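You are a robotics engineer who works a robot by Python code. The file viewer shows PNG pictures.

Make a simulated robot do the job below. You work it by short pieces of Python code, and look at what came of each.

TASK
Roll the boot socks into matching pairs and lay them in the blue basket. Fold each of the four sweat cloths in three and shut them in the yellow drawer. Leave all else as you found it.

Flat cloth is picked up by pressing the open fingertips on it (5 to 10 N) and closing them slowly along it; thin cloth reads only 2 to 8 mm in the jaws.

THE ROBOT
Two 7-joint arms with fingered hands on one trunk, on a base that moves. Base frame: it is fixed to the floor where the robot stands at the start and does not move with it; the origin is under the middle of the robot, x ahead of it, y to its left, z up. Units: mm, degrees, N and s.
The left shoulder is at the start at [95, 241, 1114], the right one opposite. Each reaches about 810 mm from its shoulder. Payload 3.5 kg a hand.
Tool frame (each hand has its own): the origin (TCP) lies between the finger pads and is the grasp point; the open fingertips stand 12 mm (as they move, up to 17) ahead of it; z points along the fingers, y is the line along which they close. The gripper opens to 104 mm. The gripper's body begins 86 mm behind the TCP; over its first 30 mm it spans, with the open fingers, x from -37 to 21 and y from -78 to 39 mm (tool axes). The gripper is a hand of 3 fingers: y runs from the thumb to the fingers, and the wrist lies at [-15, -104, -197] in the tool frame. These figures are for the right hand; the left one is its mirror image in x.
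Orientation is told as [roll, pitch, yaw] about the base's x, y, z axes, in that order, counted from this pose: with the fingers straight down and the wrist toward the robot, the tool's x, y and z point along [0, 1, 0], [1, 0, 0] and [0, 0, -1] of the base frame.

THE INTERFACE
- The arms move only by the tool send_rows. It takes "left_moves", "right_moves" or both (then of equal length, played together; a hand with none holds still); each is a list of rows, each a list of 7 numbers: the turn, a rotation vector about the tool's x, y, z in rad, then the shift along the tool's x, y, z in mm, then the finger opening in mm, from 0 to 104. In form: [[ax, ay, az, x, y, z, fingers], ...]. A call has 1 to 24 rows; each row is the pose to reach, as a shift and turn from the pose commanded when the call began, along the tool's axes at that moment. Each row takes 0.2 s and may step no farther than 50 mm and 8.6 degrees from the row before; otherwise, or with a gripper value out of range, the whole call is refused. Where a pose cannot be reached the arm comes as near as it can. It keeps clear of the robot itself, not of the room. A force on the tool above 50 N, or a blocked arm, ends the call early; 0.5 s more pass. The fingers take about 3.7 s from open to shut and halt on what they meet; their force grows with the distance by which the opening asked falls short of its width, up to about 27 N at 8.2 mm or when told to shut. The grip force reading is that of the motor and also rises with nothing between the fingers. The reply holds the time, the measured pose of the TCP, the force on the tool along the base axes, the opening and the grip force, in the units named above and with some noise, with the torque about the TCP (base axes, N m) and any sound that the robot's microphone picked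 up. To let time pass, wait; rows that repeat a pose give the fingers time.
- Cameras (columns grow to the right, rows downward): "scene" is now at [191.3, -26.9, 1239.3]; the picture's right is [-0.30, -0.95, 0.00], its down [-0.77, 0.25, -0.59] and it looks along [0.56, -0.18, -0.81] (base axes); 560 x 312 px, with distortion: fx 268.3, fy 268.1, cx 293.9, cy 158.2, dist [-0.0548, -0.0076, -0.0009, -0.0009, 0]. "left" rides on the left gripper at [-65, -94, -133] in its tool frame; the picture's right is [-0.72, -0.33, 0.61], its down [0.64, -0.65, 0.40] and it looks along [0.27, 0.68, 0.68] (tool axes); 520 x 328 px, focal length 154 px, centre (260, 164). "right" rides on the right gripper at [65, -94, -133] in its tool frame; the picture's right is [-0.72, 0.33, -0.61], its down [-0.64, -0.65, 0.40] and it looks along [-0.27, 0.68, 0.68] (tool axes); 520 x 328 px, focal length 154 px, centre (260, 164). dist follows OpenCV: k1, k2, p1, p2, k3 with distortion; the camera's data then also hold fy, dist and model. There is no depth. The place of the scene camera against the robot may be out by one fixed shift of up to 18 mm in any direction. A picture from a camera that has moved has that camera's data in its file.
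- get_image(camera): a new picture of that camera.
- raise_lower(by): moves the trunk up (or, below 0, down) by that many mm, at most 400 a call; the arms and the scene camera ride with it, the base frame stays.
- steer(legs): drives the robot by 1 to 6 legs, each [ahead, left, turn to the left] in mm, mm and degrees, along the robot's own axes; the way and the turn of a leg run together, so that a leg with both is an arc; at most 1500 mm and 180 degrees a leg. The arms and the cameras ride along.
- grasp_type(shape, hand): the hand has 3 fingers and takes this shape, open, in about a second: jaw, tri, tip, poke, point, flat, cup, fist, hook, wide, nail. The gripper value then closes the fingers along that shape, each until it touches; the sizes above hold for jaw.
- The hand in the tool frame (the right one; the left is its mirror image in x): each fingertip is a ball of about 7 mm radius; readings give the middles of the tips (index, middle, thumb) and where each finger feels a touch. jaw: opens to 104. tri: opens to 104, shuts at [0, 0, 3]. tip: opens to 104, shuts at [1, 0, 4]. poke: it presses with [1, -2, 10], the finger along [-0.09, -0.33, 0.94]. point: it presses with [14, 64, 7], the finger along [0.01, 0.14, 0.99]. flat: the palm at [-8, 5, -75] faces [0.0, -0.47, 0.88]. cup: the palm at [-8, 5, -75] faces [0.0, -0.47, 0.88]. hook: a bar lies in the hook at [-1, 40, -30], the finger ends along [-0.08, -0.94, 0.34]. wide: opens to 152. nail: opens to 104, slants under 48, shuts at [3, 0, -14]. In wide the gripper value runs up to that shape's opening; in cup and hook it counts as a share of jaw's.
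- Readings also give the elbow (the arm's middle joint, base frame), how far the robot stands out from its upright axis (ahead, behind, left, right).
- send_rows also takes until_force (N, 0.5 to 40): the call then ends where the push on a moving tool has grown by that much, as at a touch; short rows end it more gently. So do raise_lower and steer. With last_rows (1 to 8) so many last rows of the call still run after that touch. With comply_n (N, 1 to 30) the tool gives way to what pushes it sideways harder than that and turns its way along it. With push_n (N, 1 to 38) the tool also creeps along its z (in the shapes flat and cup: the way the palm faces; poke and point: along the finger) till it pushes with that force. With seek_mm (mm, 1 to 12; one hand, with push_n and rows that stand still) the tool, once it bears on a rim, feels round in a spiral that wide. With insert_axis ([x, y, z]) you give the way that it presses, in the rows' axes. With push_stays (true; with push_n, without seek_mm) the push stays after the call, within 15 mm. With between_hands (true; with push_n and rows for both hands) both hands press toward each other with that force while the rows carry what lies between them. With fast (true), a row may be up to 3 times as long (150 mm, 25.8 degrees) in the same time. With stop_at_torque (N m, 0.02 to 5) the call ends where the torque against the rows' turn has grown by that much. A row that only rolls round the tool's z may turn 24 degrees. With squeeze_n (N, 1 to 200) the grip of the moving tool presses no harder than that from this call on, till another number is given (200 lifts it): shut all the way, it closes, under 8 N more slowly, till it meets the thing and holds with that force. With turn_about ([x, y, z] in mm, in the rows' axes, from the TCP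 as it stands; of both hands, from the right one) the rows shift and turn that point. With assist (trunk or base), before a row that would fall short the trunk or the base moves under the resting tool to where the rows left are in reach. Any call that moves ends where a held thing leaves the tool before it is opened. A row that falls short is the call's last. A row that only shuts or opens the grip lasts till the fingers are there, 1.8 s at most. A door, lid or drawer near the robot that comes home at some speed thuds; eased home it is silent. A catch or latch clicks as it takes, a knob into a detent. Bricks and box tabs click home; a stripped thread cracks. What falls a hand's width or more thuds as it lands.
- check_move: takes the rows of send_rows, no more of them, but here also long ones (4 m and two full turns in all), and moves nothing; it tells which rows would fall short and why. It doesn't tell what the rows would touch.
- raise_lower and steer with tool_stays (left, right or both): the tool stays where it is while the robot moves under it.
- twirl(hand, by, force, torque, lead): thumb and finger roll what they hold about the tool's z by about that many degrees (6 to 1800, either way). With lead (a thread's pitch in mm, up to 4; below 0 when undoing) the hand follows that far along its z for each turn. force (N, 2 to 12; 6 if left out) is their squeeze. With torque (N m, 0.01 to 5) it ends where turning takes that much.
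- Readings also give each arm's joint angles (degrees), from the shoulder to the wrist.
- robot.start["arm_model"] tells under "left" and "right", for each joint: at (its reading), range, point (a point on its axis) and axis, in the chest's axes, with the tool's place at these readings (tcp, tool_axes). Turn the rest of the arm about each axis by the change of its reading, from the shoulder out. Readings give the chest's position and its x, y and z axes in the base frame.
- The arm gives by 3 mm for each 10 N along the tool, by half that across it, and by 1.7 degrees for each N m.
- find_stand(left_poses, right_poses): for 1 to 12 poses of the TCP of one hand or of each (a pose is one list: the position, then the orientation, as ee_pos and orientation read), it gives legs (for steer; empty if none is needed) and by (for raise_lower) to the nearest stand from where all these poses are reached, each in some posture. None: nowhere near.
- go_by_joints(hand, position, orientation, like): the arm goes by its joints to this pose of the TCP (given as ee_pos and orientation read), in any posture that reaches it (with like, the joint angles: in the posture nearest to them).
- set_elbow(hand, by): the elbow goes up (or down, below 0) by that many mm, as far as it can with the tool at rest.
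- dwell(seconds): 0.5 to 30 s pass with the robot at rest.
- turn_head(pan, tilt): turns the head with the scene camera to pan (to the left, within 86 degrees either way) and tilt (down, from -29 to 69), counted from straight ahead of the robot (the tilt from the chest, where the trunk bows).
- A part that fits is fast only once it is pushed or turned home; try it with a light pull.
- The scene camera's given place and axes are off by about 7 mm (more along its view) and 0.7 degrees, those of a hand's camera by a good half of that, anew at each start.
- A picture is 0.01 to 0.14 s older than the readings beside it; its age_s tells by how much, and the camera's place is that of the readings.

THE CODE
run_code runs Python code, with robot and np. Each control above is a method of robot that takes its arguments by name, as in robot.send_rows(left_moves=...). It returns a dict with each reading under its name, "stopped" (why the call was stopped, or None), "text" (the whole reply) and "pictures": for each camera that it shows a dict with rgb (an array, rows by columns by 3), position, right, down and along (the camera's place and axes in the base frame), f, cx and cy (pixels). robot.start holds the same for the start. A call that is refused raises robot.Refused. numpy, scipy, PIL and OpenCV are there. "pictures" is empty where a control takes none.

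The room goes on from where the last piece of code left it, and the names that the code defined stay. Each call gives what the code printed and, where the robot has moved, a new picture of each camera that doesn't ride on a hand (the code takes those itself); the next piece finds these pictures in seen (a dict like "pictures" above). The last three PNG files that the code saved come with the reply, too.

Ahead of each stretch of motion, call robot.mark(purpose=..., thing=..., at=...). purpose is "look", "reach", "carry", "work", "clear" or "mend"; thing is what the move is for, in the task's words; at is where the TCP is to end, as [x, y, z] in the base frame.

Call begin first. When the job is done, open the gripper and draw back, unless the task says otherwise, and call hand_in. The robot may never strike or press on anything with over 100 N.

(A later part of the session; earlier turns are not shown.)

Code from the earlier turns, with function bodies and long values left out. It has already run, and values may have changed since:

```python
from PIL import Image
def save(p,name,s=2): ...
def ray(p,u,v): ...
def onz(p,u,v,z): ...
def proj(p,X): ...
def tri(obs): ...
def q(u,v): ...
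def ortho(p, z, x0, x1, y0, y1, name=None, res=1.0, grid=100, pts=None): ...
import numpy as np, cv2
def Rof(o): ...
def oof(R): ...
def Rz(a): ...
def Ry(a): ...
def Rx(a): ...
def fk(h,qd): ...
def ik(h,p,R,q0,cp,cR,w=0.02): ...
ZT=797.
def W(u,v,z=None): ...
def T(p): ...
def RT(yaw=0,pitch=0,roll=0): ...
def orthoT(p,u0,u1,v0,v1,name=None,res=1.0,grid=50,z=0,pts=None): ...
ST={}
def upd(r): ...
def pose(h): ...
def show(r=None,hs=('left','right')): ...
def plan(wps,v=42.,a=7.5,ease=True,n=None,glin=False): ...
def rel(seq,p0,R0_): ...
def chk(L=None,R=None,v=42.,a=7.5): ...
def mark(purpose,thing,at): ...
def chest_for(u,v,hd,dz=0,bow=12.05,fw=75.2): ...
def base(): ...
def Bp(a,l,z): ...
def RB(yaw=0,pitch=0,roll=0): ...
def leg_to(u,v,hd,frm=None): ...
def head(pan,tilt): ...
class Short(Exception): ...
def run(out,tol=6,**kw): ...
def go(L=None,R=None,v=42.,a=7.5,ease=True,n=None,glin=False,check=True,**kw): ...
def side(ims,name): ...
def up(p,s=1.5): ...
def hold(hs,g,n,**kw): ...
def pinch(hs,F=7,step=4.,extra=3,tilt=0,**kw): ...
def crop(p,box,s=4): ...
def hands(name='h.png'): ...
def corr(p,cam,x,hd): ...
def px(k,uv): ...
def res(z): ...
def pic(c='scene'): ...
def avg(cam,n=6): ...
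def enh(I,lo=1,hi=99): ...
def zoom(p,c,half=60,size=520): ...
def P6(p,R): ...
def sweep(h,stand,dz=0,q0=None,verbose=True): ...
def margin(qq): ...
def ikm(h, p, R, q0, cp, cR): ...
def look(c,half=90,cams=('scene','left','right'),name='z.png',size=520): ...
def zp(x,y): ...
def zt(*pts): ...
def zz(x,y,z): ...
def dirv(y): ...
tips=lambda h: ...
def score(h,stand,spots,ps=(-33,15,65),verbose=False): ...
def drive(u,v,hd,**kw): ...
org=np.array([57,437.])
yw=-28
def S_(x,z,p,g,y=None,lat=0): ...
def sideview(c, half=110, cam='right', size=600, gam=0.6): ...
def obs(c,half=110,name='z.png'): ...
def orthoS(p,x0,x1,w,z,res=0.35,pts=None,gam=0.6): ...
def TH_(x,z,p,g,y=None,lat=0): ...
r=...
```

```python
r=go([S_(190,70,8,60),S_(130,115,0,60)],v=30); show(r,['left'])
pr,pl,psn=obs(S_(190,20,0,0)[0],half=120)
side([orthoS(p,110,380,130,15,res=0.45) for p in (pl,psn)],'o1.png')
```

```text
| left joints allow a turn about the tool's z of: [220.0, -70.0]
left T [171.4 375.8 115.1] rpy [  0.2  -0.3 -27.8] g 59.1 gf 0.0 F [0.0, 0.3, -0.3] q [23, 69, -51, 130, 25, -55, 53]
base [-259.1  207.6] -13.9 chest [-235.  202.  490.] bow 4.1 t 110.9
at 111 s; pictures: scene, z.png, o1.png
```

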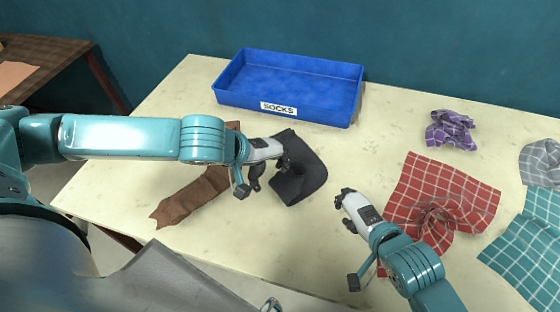

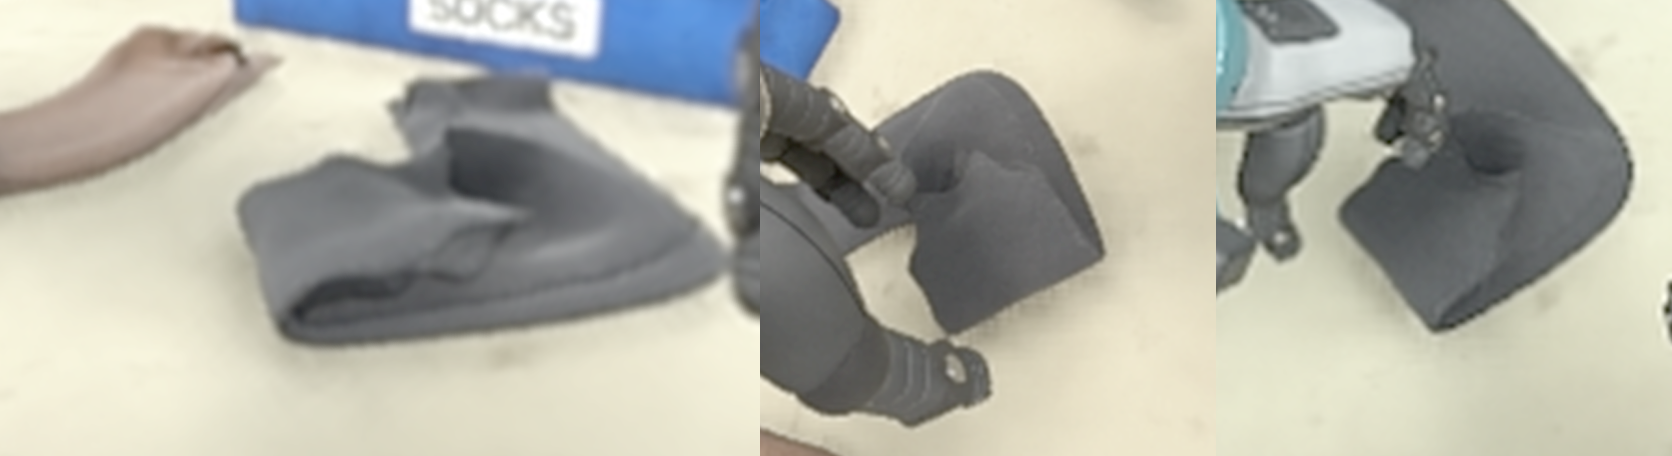

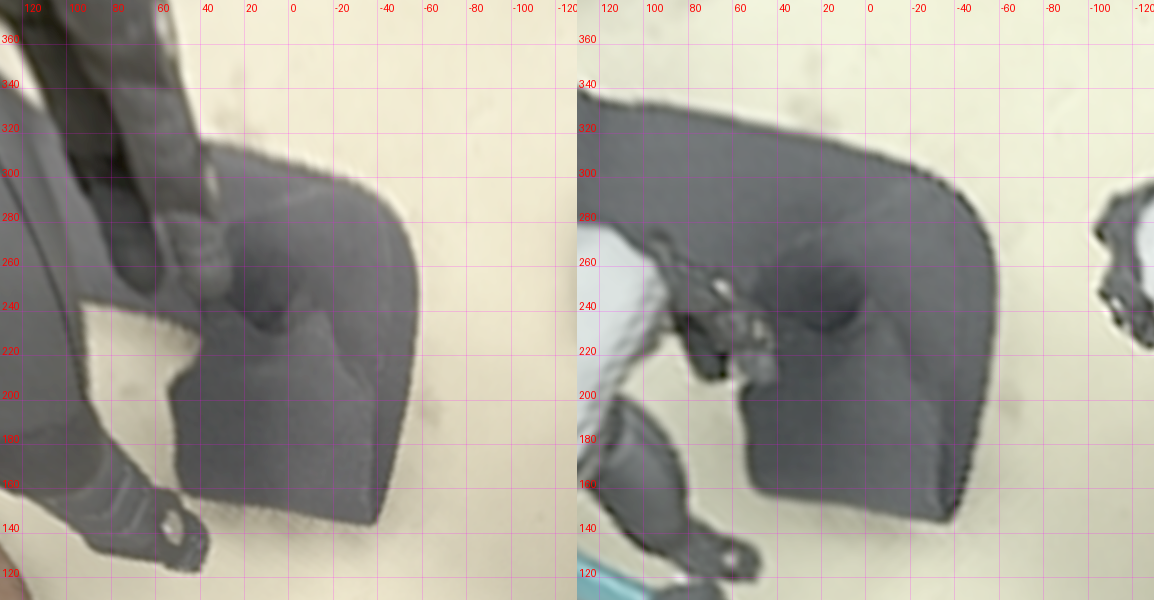

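```python
def TF(xt,zt,xf,zf,lat=0,y=None):
    # pose from thumb-ball and finger-ball centres in the sock's plane
    span=np.hypot(xf-xt,zf-zt); g=span-15; p=np.degrees(np.arctan2(zt-zf,xf-xt))-np.degrees(1.7/span)
    return TH_(xt,zt,p,g,y,lat)
mark('mend','grey boot socks',S_(240,22,0,0)[0])
r=go([TF(212,75,266,60,lat=6),TF(213,31,266,13,lat=6)],v=22)
r=go([TF(147,30,264,13,lat=6)],n=13,ease=False,glin=True); show(r,['left'])
pr,pl,psn=obs(S_(170,20,0,0)[0],half=120)
```

```text
| left joints allow a turn about the tool's z of: [110.0, -150.0]
left T [242.1 344.5  24.9] rpy [  0.    7.2 -27.8] g 96.6 gf 0.0 F [0.4, -0.4, 2.5] q [33, 48, -56, 98, 34, -53, 35]
base [-259.1  207.6] -13.9 chest [-235.  202.  490.] bow 4.1 t 116.7
at 117 s; pictures: scene, z.png
```

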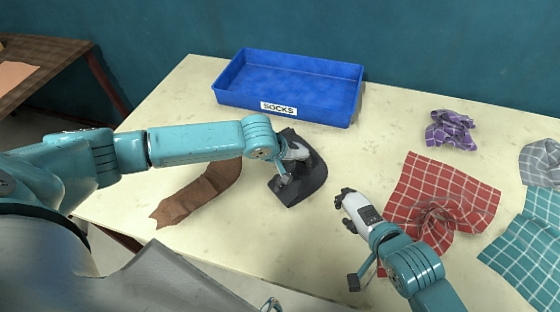

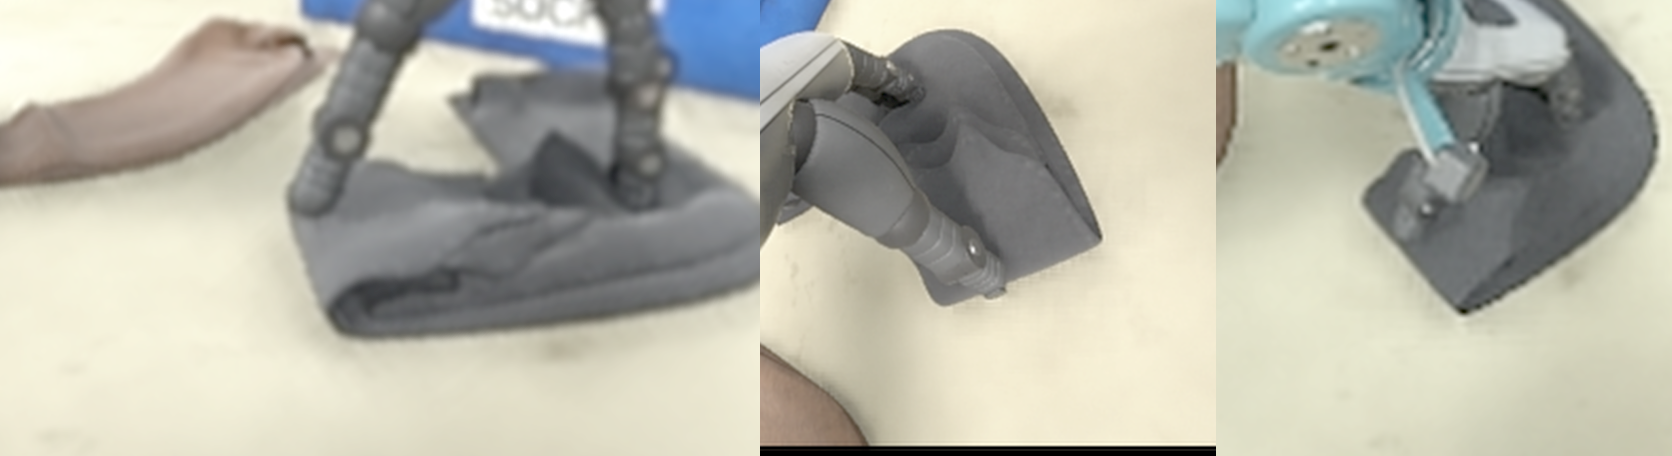

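```python
r=go([TF(165,46,256,32,lat=7),TF(186,38,245,28,lat=8),TF(187,20,243,21,lat=8)],v=14,glin=True)
p,R=pose('left'); 
r=go([S_(196,22,-3,0,lat=8)],n=10,ease=False,glin=True); r=hold(['left'],0,1); show(r,['left'])
pr,pl,psn=obs(S_(180,20,0,0)[0],half=100)
```

```text
| left_mean force: [-0.81, -0.66, 4.54]
  | right_mean force: [0.52, 0.87, 0.18]
  | left joints allow a turn about the tool's z of: [30.0, -200.0]
left T [233.9 351.6  22.7] rpy [ -0.   -3.1 -28.2] g 0.0 gf 27.0 F [-0.7, -0.9, 4.4] q [23, 52, -52, 103, 20, -42, 43]
base [-259.1  207.6] -13.9 chest [-235.  202.  490.] bow 4.1 t 121.8
at 122 s; pictures: scene, z.png
```

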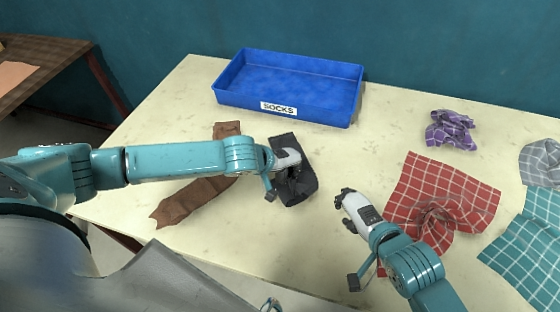

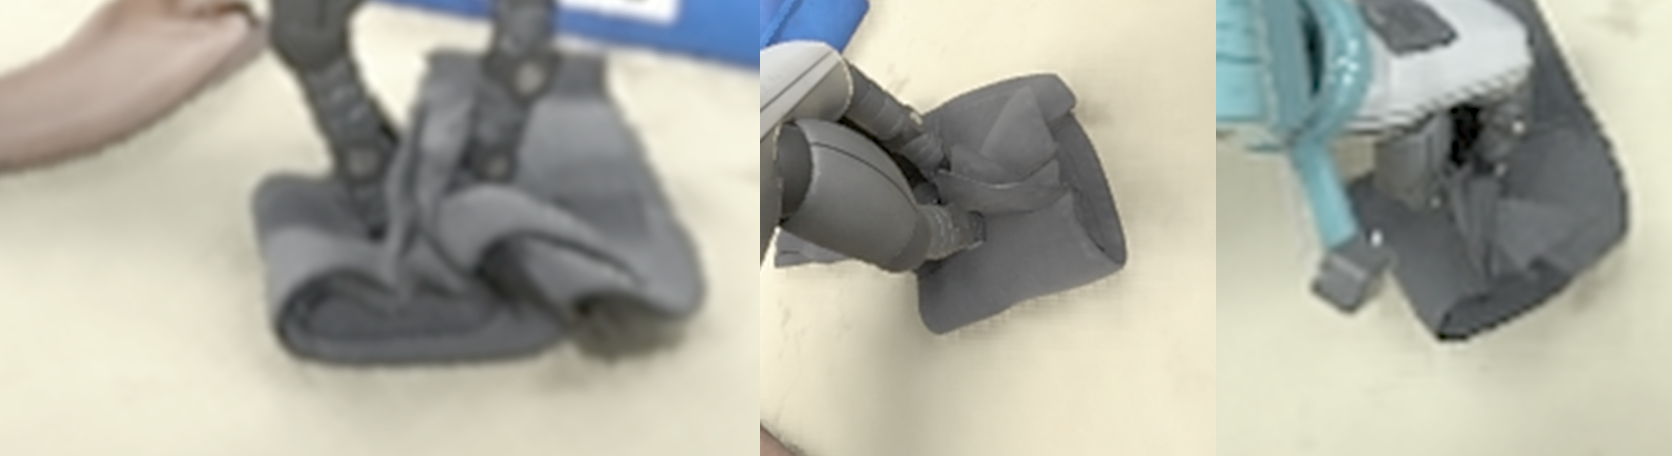

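```python
r=go([S_(185,50,-3,0,lat=8),S_(140,75,-3,0,lat=6)],v=18); show(r,['left'])
pr,pl,psn=obs(S_(170,35,0,0)[0],half=130)
```

```text
| left joints allow a turn about the tool's z of: [30.0, -110.0]
left T [183.5 376.5  73.8] rpy [  0.   -3.  -27.7] g 0.0 gf 27.6 F [0.2, 0.0, -1.0] q [15, 64, -47, 122, 18, -48, 51]
base [-259.1  207.6] -13.9 chest [-235.  202.  490.] bow 4.1 t 123.5
at 124 s; pictures: scene, z.png
```

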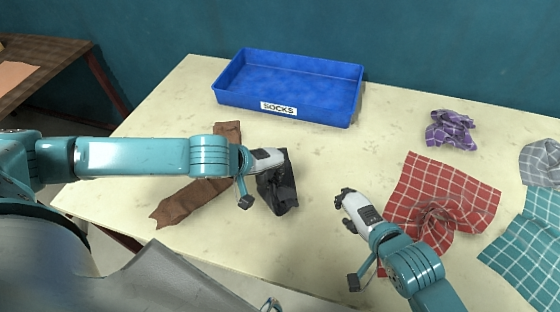

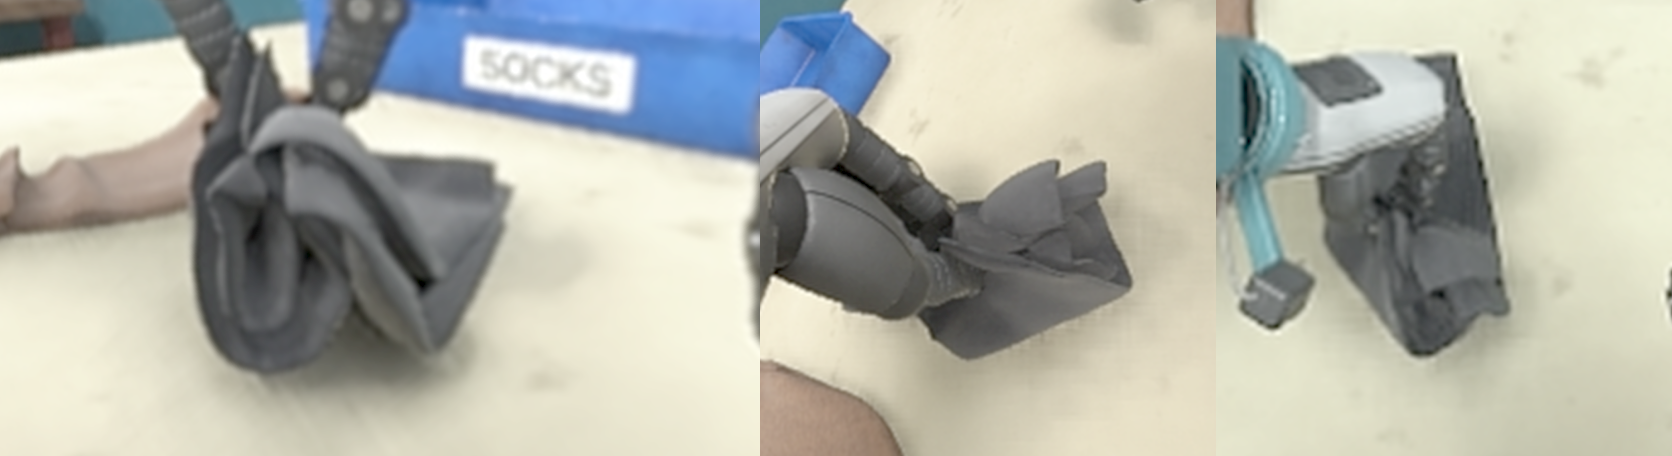

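```python
r=go([S_(134,58,18,0,lat=6),S_(132,36,28,0,lat=6)],v=14)
r=go([S_(131,38,26,22,lat=6)],n=4,ease=False,glin=True)
r=go([S_(142,68,22,24,lat=6),S_(125,105,0,24,lat=6)],v=25); show(r,['left'])
pr,pl,psn=obs(S_(140,25,0,0)[0],half=130)
side([orthoS(p,30,330,130,20,res=0.45) for p in (pl,psn)],'o1.png')
```

```text
| left joints allow a turn about the tool's z of: [220.0, -70.0]
left T [170.6 383.9 105.5] rpy [  0.2   0.  -28. ] g 26.4 gf 0.0 F [0.0, -0.5, -0.2] q [19, 69, -48, 128, 25, -53, 51]
base [-259.1  207.6] -13.9 chest [-235.  202.  490.] bow 4.1 t 129.0
at 129 s; pictures: scene, z.png, o1.png
```

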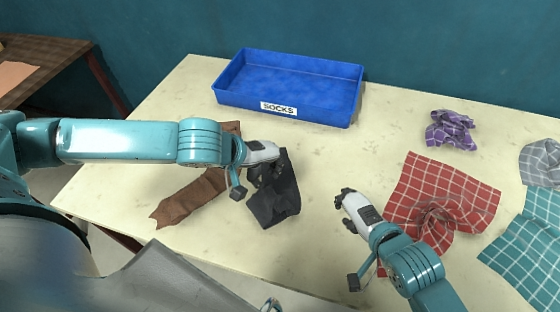

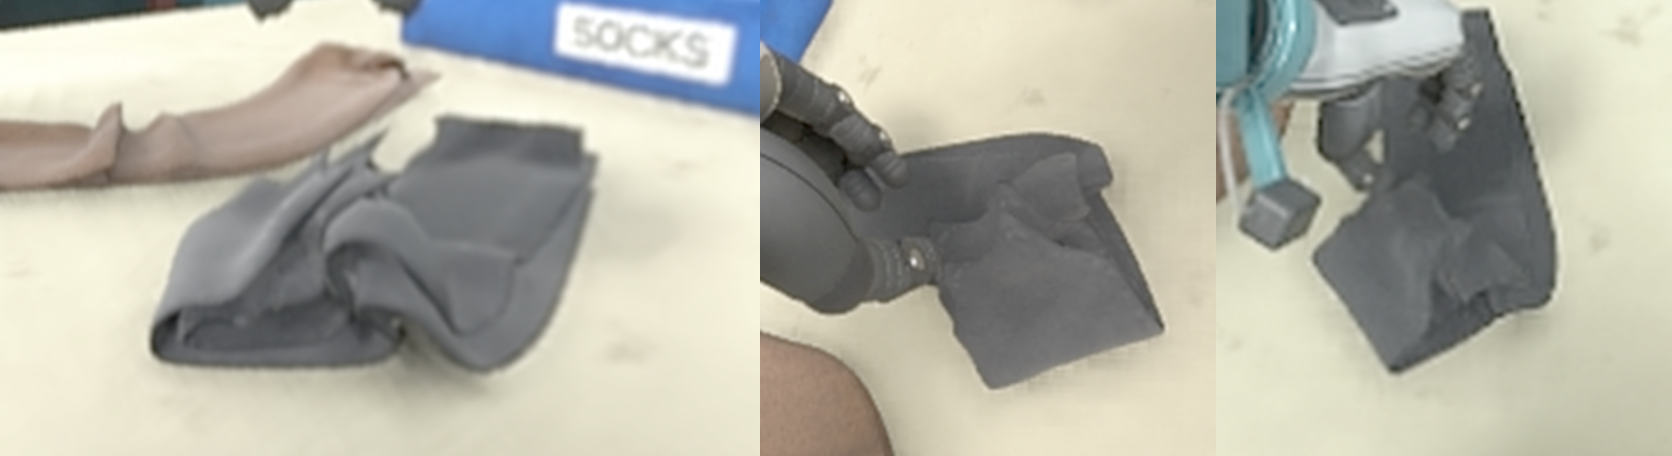

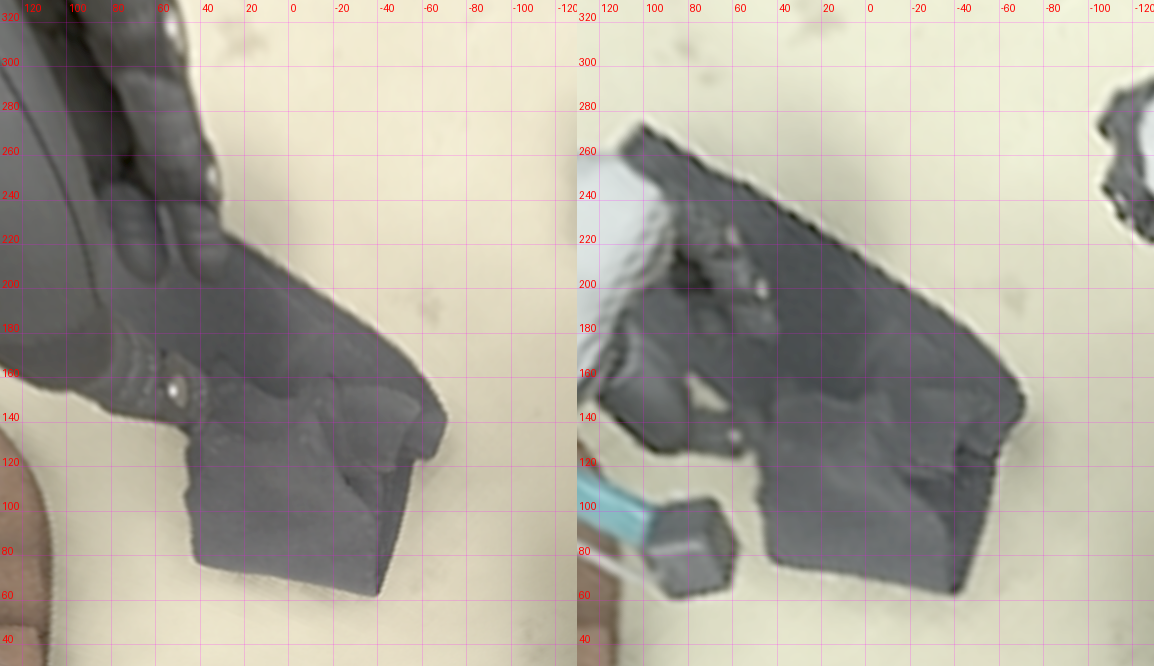

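```python
def up_view(p,c,half,size=520,gam=0.6,stretch=True):
    o=p['position']; al=np.array(c)-o; d=np.linalg.norm(al); al/=d
    ri=np.cross(al,[0,0,1.]); ri/=np.linalg.norm(ri); dn=np.cross(al,ri)
    g=(np.arange(size)-size/2+.5)/size*2*half
    X=np.array(c)+g[None,:,None]*ri+g[:,None,None]*dn
    uv=proj(p,X.reshape(-1,3)).astype(np.float32).reshape(size,size,2)
    im=cv2.remap(p['rgb'],uv[...,0],uv[...,1],cv2.INTER_LANCZOS4)/255.
    if stretch: im=np.clip(im*stretch,0,1)
    return Image.fromarray((255*im**gam).astype(np.uint8)),(o,np.array(c),ri,dn,half,size)
VW=[]
def views(c,half=70,cams=('right','left','scene'),name='z.png',gain=1.0,gam=0.7,size=520,ps=None):
    VW.clear(); ims=[]
    ps=ps or [avg(k) for k in cams]
    for p in ps:
        I,m=up_view(p,c,half,size,gam,gain); ims.append(I); VW.append(m)
    side(ims,name); return ps
def vray(x,y):
    size=VW[0][5]; i=int(x//size); o,c,ri,dn,half,_=VW[i]; x-=i*size
    d=c+(x-size/2)/size*2*half*ri+(y-size/2)/size*2*half*dn-o; return o,d/np.linalg.norm(d)
def vt(*pts):
    A=np.zeros((3,3));b=np.zeros(3);rs=[]
    for x,y in pts:
        o,d=vray(x,y);M=np.eye(3)-np.outer(d,d);A+=M;b+=M@o;rs.append((o,M))
    X=np.linalg.solve(A,b); return T(X).round(1),[round(float(np.linalg.norm(M@(X-o))),1) for o,M in rs]
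def vz(x,y,z):
    o,d=vray(x,y); return T(o+d*(ZT+z-o[2])/d[2]).round(1)
def XL(t): return np.array([(t[:2]-org)@dirv(yw),(t[:2]-org)@dirv(yw+90),t[2]]).round(1)
ps=views(S_(125,30,0,0,lat=5)[0],half=75,gain=2.2,gam=0.9)
```

```text
at 129 s; pictures: z.png
```

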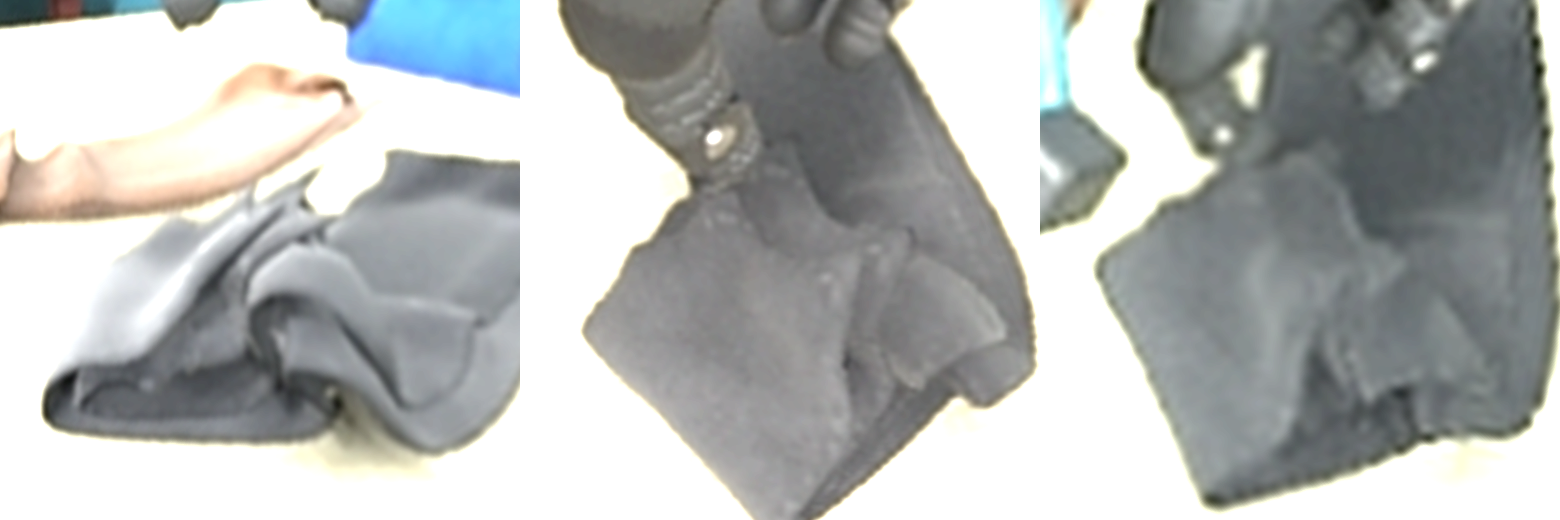

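```python
for a in [(318,172),(250,180),(303,195),(325,232)]:
    for b in [(912,232),(865,250),(770,145),(730,190)]:
        t,e=vt(a,b)
        if e[0]<3: print(a,b,XL(t),e)
print(XL(vt((912,232),(1402,262))[0]),XL(vt((770,145),(1325,150))[0]))
print('ridge top',XL(vt((300,245),(925,262))[0]),vt((300,245),(925,262))[1])
```

```text
(318, 172) (912, 232) [133.7 -28.1  65.9] [0.4, 0.4]
(318, 172) (770, 145) [145.5  22.5  49.8] [0.6, 0.6]
(250, 180) (730, 190) [125.9  22.9  48.9] [0.7, 0.7]
(303, 195) (865, 250) [130.2 -19.1  56.3] [1.7, 1.7]
(325, 232) (865, 250) [136.7 -16.4  44.6] [2.1, 2.1]
[136.5 -27.2  62.6] [146.1  23.3  47.1]
ridge top [132.  -32.9  50.8] [4.5, 4.5]
at 129 s; pictures: none, as the robot has not moved
```

```python
r=go([TF(84,85,164,80,lat=5),TF(82,50,162,39,lat=5)],v=22)
r=go([TF(84,51,140,43,lat=4),TF(86,52,115,50,lat=2),S_(94,54,0,0,lat=2)],n=12,ease=False,glin=True); r=hold(['left'],0,1); show(r,['left'])
ps=views(S_(105,40,0,0,lat=5)[0],half=85,gain=1.8,gam=0.9)
```

```text
| left_mean force: [-0.35, -0.48, -0.06]
  | right_mean force: [0.55, 0.85, -0.09]
  | left joints allow a turn about the tool's z of: [30.0, -110.0]
left T [140.3 395.   54.3] rpy [  0.   0. -28.] g 0.0 gf 26.9 F [-0.4, -0.4, 0.2] q [9, 68, -49, 125, 13, -46, 56]
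base [-259.1  207.6] -13.9 chest [-235.  202.  490.] bow 4.1 t 133.6
at 135 s; pictures: scene, z.png
```

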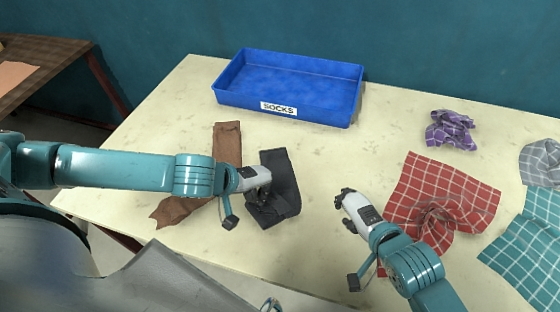

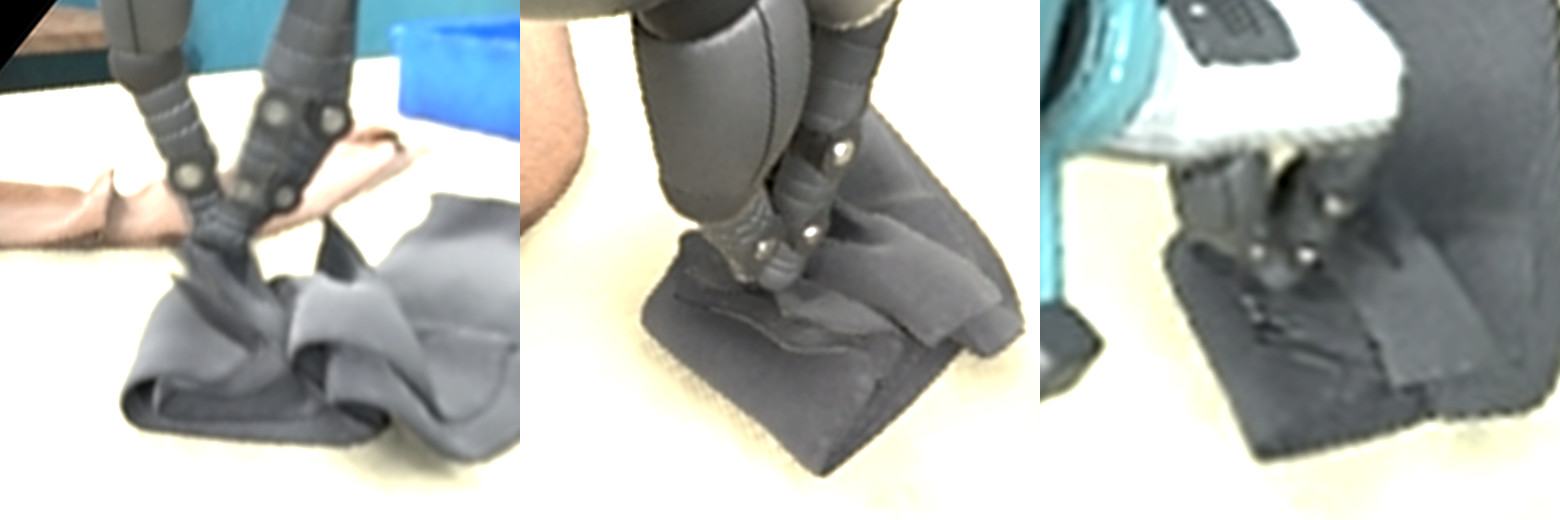

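```python
for a,b in [((172,275),(680,290)),((172,275),(720,315)),((198,270),(780,310)),((250,345),(872,350)),((275,335),(905,338)),((328,217),(830,195)),((298,325),(930,340)),((125,395),(825,472))]:
    t,e=vt(a,b); print(a,b,XL(t),e)
print(ST['left_fingertips'])
ps=views(S_(105,38,0,0,lat=0)[0],half=45,gain=2.2,gam=0.9)
```

```text
(172, 275) (680, 290) [79.2 29.  28.9] [3.6, 3.6]
(172, 275) (720, 315) [77.5  9.9 35. ] [1.6, 1.6]
(198, 270) (780, 310) [85.3 -7.7 42.9] [1.3, 1.3]
(250, 345) (872, 350) [ 98.1 -34.   28.6] [0.2, 0.2]
(275, 335) (905, 338) [104.1 -41.5  34.8] [0.1, 0.1]
(328, 217) (830, 195) [126.   -0.5  55.6] [0.1, 0.1]
(298, 325) (930, 340) [107.5 -48.3  39.1] [2.5, 2.5]
(125, 395) (825, 472) [ 61.5 -39.8  17.3] [0.4, 0.4]
[[-7.0, 2.7, 4.5], [11.4, 2.0, 4.0], [1.4, -7.0, 3.8]]
at 135 s; pictures: z.png
```

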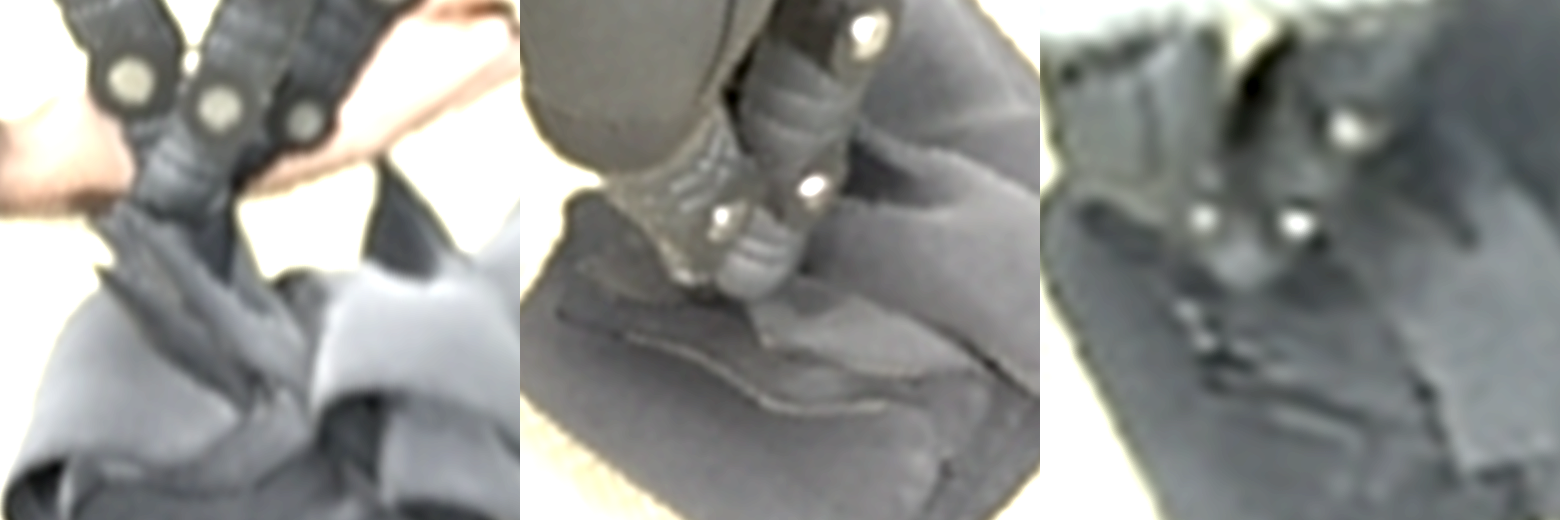

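```python
r=go([TF(64,52,107,51,lat=4),TF(66,31,108,34,lat=4)],n=7,ease=False,glin=False)
r=go([S_(95,32,-4,0,lat=4)],n=8,ease=False,glin=True); r=hold(['left'],0,1); show(r,['left'])
r=go([S_(85,65,-4,0,lat=4),S_(45,110,-4,0,lat=4)],v=22); show(r,['left'])
ps=views(S_(90,55,0,0,lat=0)[0],half=120,gain=1.6,gam=0.9)
```

```text
| left_mean force: [-0.71, 0.25, 0.42]
  | right_mean force: [0.46, 0.95, -0.13]
  | left joints allow a turn about the tool's z of: [30.0, -120.0]
left T [143.4 396.2  32.4] rpy [  0.   -4.2 -28. ] g 0.3 gf 27.2 F [-0.6, 0.1, 0.2] q [6, 66, -50, 121, 2, -40, 63]
base [-259.1  207.6] -13.9 chest [-235.  202.  490.] bow 4.1 t 139.6
  | left joints allow a turn about the tool's z of: [20.0, -70.0]
left T [ 99.6 419.2 109.3] rpy [  0.   -3.5 -28. ] g 0.0 gf 27.3 F [-0.1, 0.1, -0.4] q [-2, 85, -46, 140, -1, -44, 76]
base [-259.1  207.6] -13.9 chest [-235.  202.  490.] bow 4.1 t 141.8
at 142 s; pictures: scene, z.png
```

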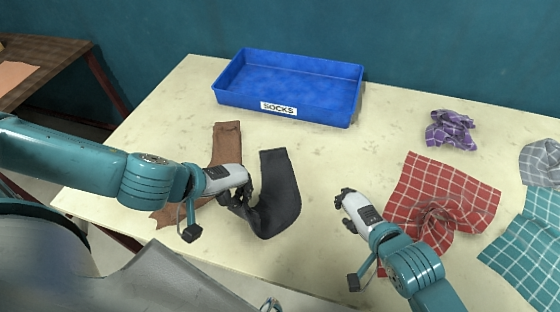

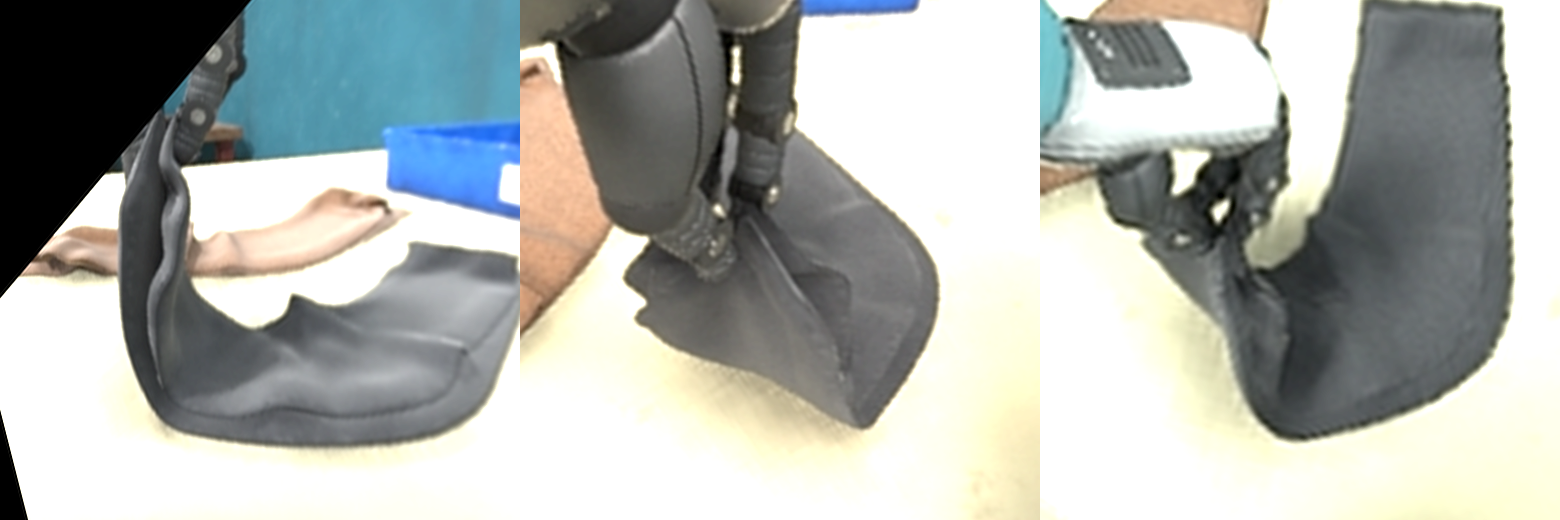

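```python
mark('work','grey boot socks',S_(38,44,0,0)[0])
r=go([S_(18,82,2,0,lat=4),S_(10,58,22,0,lat=4),S_(22,48,48,0,lat=4),S_(38,44,64,0,lat=4)],v=15); show(r,['left'])
ps=views(S_(50,30,0,0,lat=0)[0],half=90,gain=1.6,gam=0.9)
```

```text
| left joints allow a turn about the tool's z of: [80.0, -100.0]
left T [ 92.5 423.4  44.4] rpy [ -0.3  63.9 -27.9] g 0.0 gf 26.9 F [1.5, 2.4, -0.2] q [37, 41, -56, 87, 62, -104, 24]
base [-259.1  207.6] -13.9 chest [-235.  202.  490.] bow 4.1 t 144.6
at 145 s; pictures: scene, z.png
```

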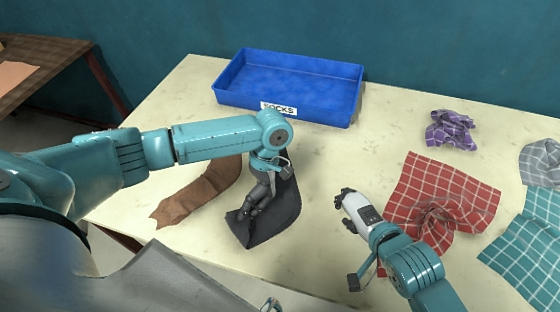

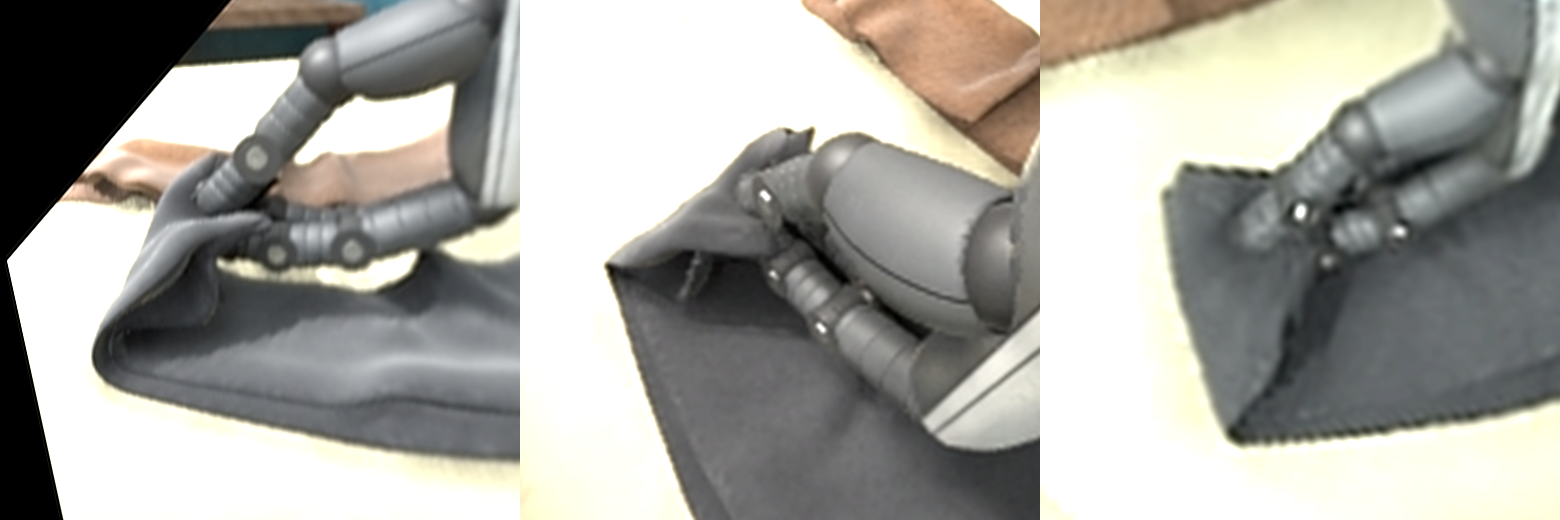

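```python
r=go([S_(40,50,62,18,lat=4)],n=4,ease=False,glin=True)
r=go([S_(68,58,58,20,lat=4),S_(75,85,35,34,lat=4),S_(25,85,-6,34,lat=2)],v=28,a=8); show(r,['left'])
ps=views(S_(35,20,0,0,lat=0)[0],half=75,gain=1.6,gam=0.9)
side([orthoS(p,-40,220,100,20,res=0.45) for p in ps[1:]],'o1.png')
```

```text
| left joints allow a turn about the tool's z of: [30.0, -110.0]
left T [ 79.4 426.5  84.6] rpy [ -0.2  -6.1 -27.9] g 33.6 gf 0.0 F [-0.1, -1.1, -0.1] q [-14, 84, -43, 137, -18, -42, 86]
base [-259.1  207.6] -13.9 chest [-235.  202.  491.] bow 4.1 t 148.5
at 148 s; pictures: scene, z.png, o1.png
```

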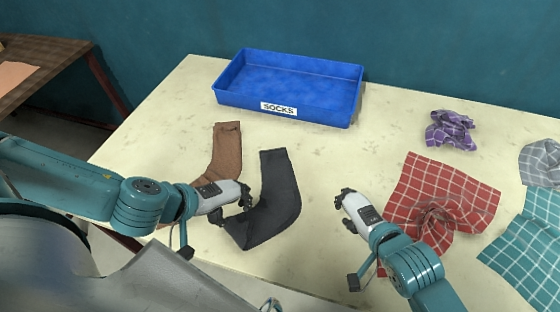

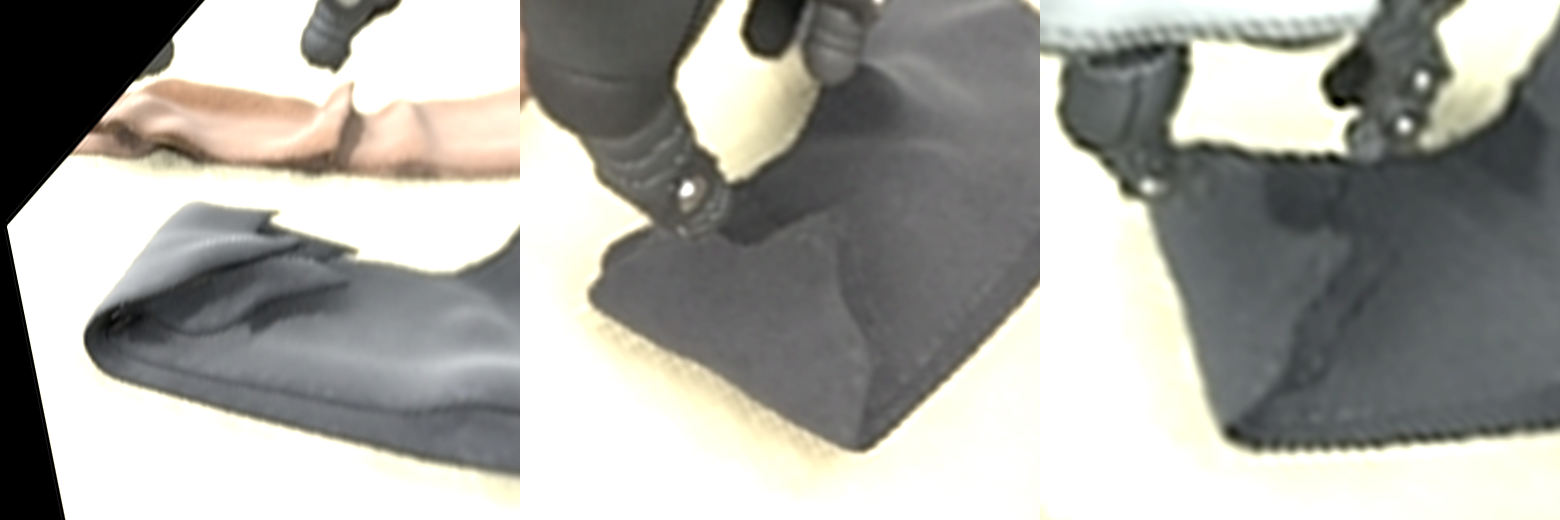

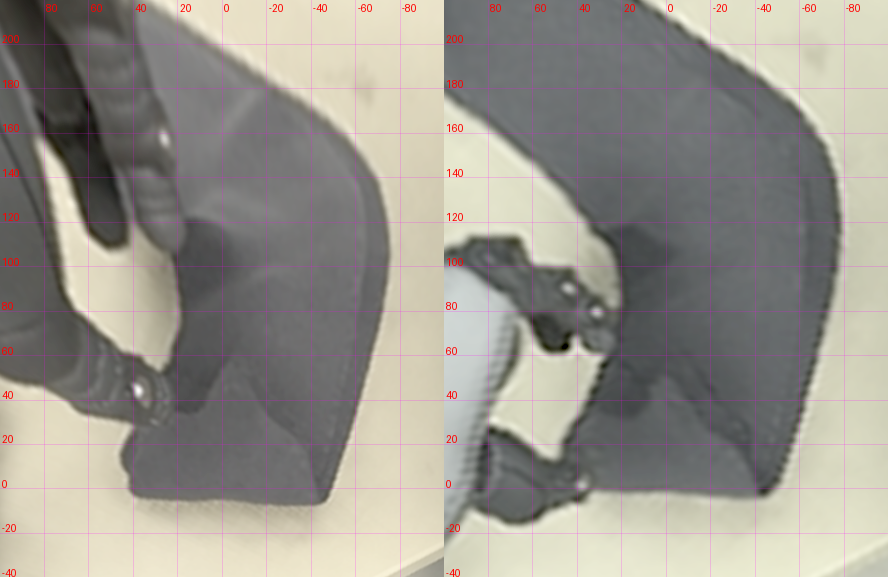

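```python
r=go([TF(-17,45,25,55,lat=0),TF(-17,12,25,20,lat=0)],v=20)
r=go([S_(15,19,-10,0,lat=0)],n=8,ease=False,glin=True); r=hold(['left'],0,1); show(r,['left'])
ps=views(S_(25,20,0,0,lat=0)[0],half=75,gain=1.6,gam=0.9)
```

```text
| left_mean force: [-0.52, 0.89, 3.19]
  | right_mean force: [0.55, 0.86, -0.02]
  | left joints allow a turn about the tool's z of: [280.0, -140.0]
left T [ 70.4 430.4  19.2] rpy [ -0.2 -10.3 -27.9] g 6.9 gf 27.2 F [-0.2, 0.9, 3.3] q [-17, 72, -47, 124, -39, -36, 96]
base [-259.1  207.6] -13.9 chest [-235.  202.  491.] bow 4.1 t 152.2
at 153 s; pictures: scene, z.png
```

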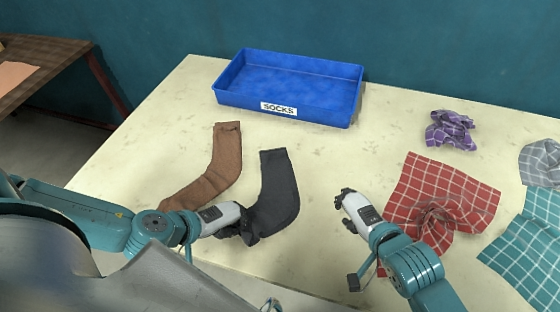

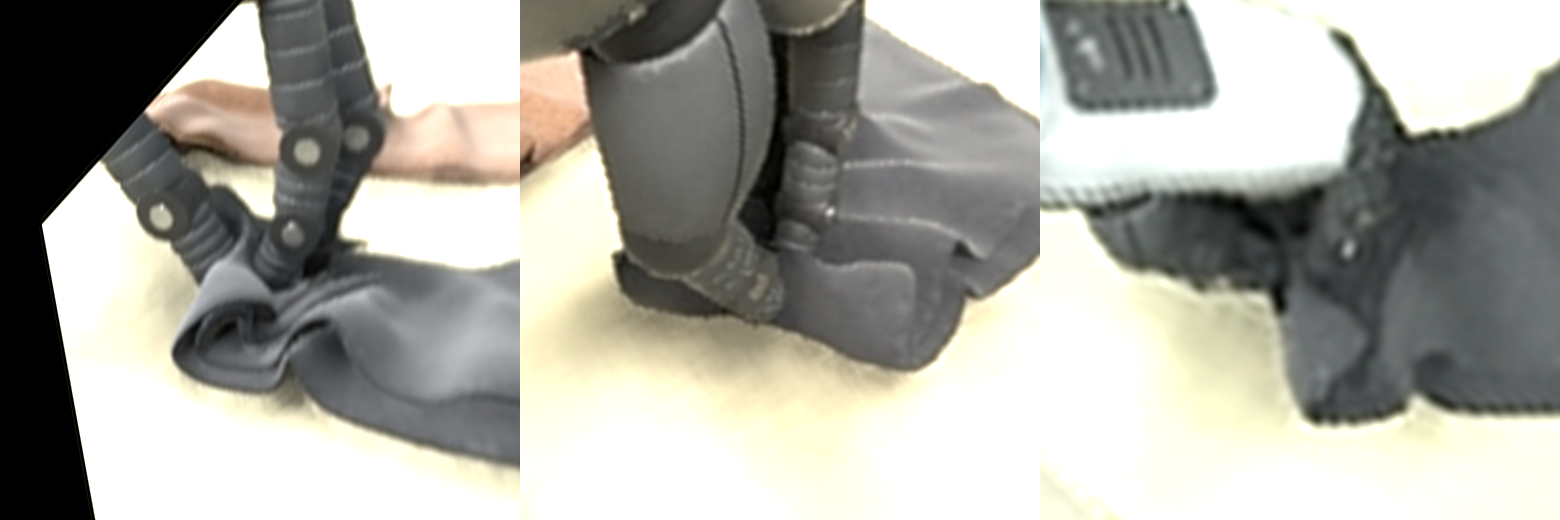

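```python
r=go([S_(22,45,8,0,lat=-2),S_(50,66,38,0,lat=-10,y=-26)],v=18); show(r,['left'])
ps=views(S_(55,35,0,0,lat=-10)[0],half=80,gain=1.6,gam=0.9)
```

```text
| left joints allow a turn about the tool's z of: [180.0, -150.0]
left T [ 96.  404.4  65.1] rpy [ -0.   38.4 -26.5] g 1.2 gf 26.9 F [0.2, 1.4, -0.7] q [31, 56, -54, 115, 54, -86, 37]
base [-259.1  207.6] -13.9 chest [-235.  202.  491.] bow 4.1 t 155.0
at 155 s; pictures: scene, z.png
```

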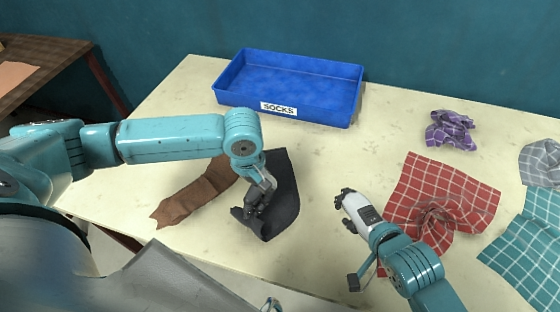

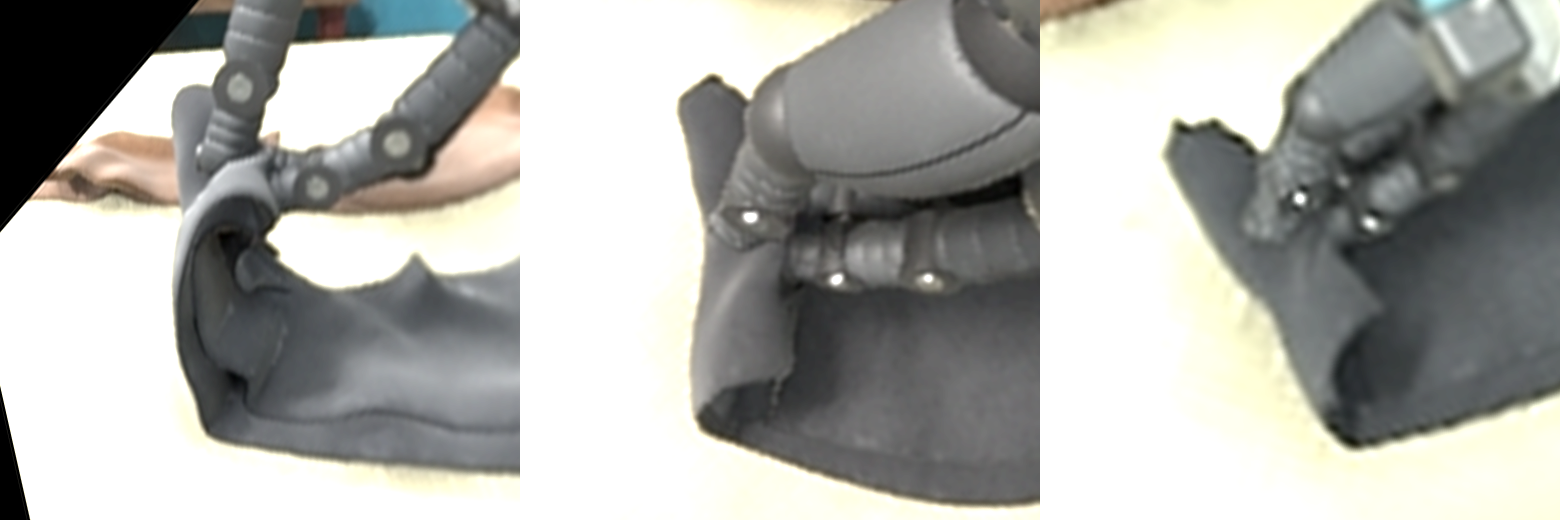

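```python
r=go([S_(60,52,58,0,lat=-14,y=-24),S_(72,43,65,0,lat=-18,y=-22),S_(88,43,66,0,lat=-22,y=-20)],v=12); show(r,['left'])
ps=views(S_(75,28,0,0,lat=-20)[0],half=70,gain=1.6,gam=0.9)
```

```text
| left joints allow a turn about the tool's z of: [60.0, -90.0]
left T [124.6 376.1  43.1] rpy [ -0.6  66.1 -20.3] g 0.3 gf 27.1 F [1.4, 2.3, 0.3] q [45, 32, -59, 71, 65, -104, 26]
base [-259.1  207.6] -13.9 chest [-235.  202.  491.] bow 4.1 t 156.9
at 157 s; pictures: scene, z.png
```

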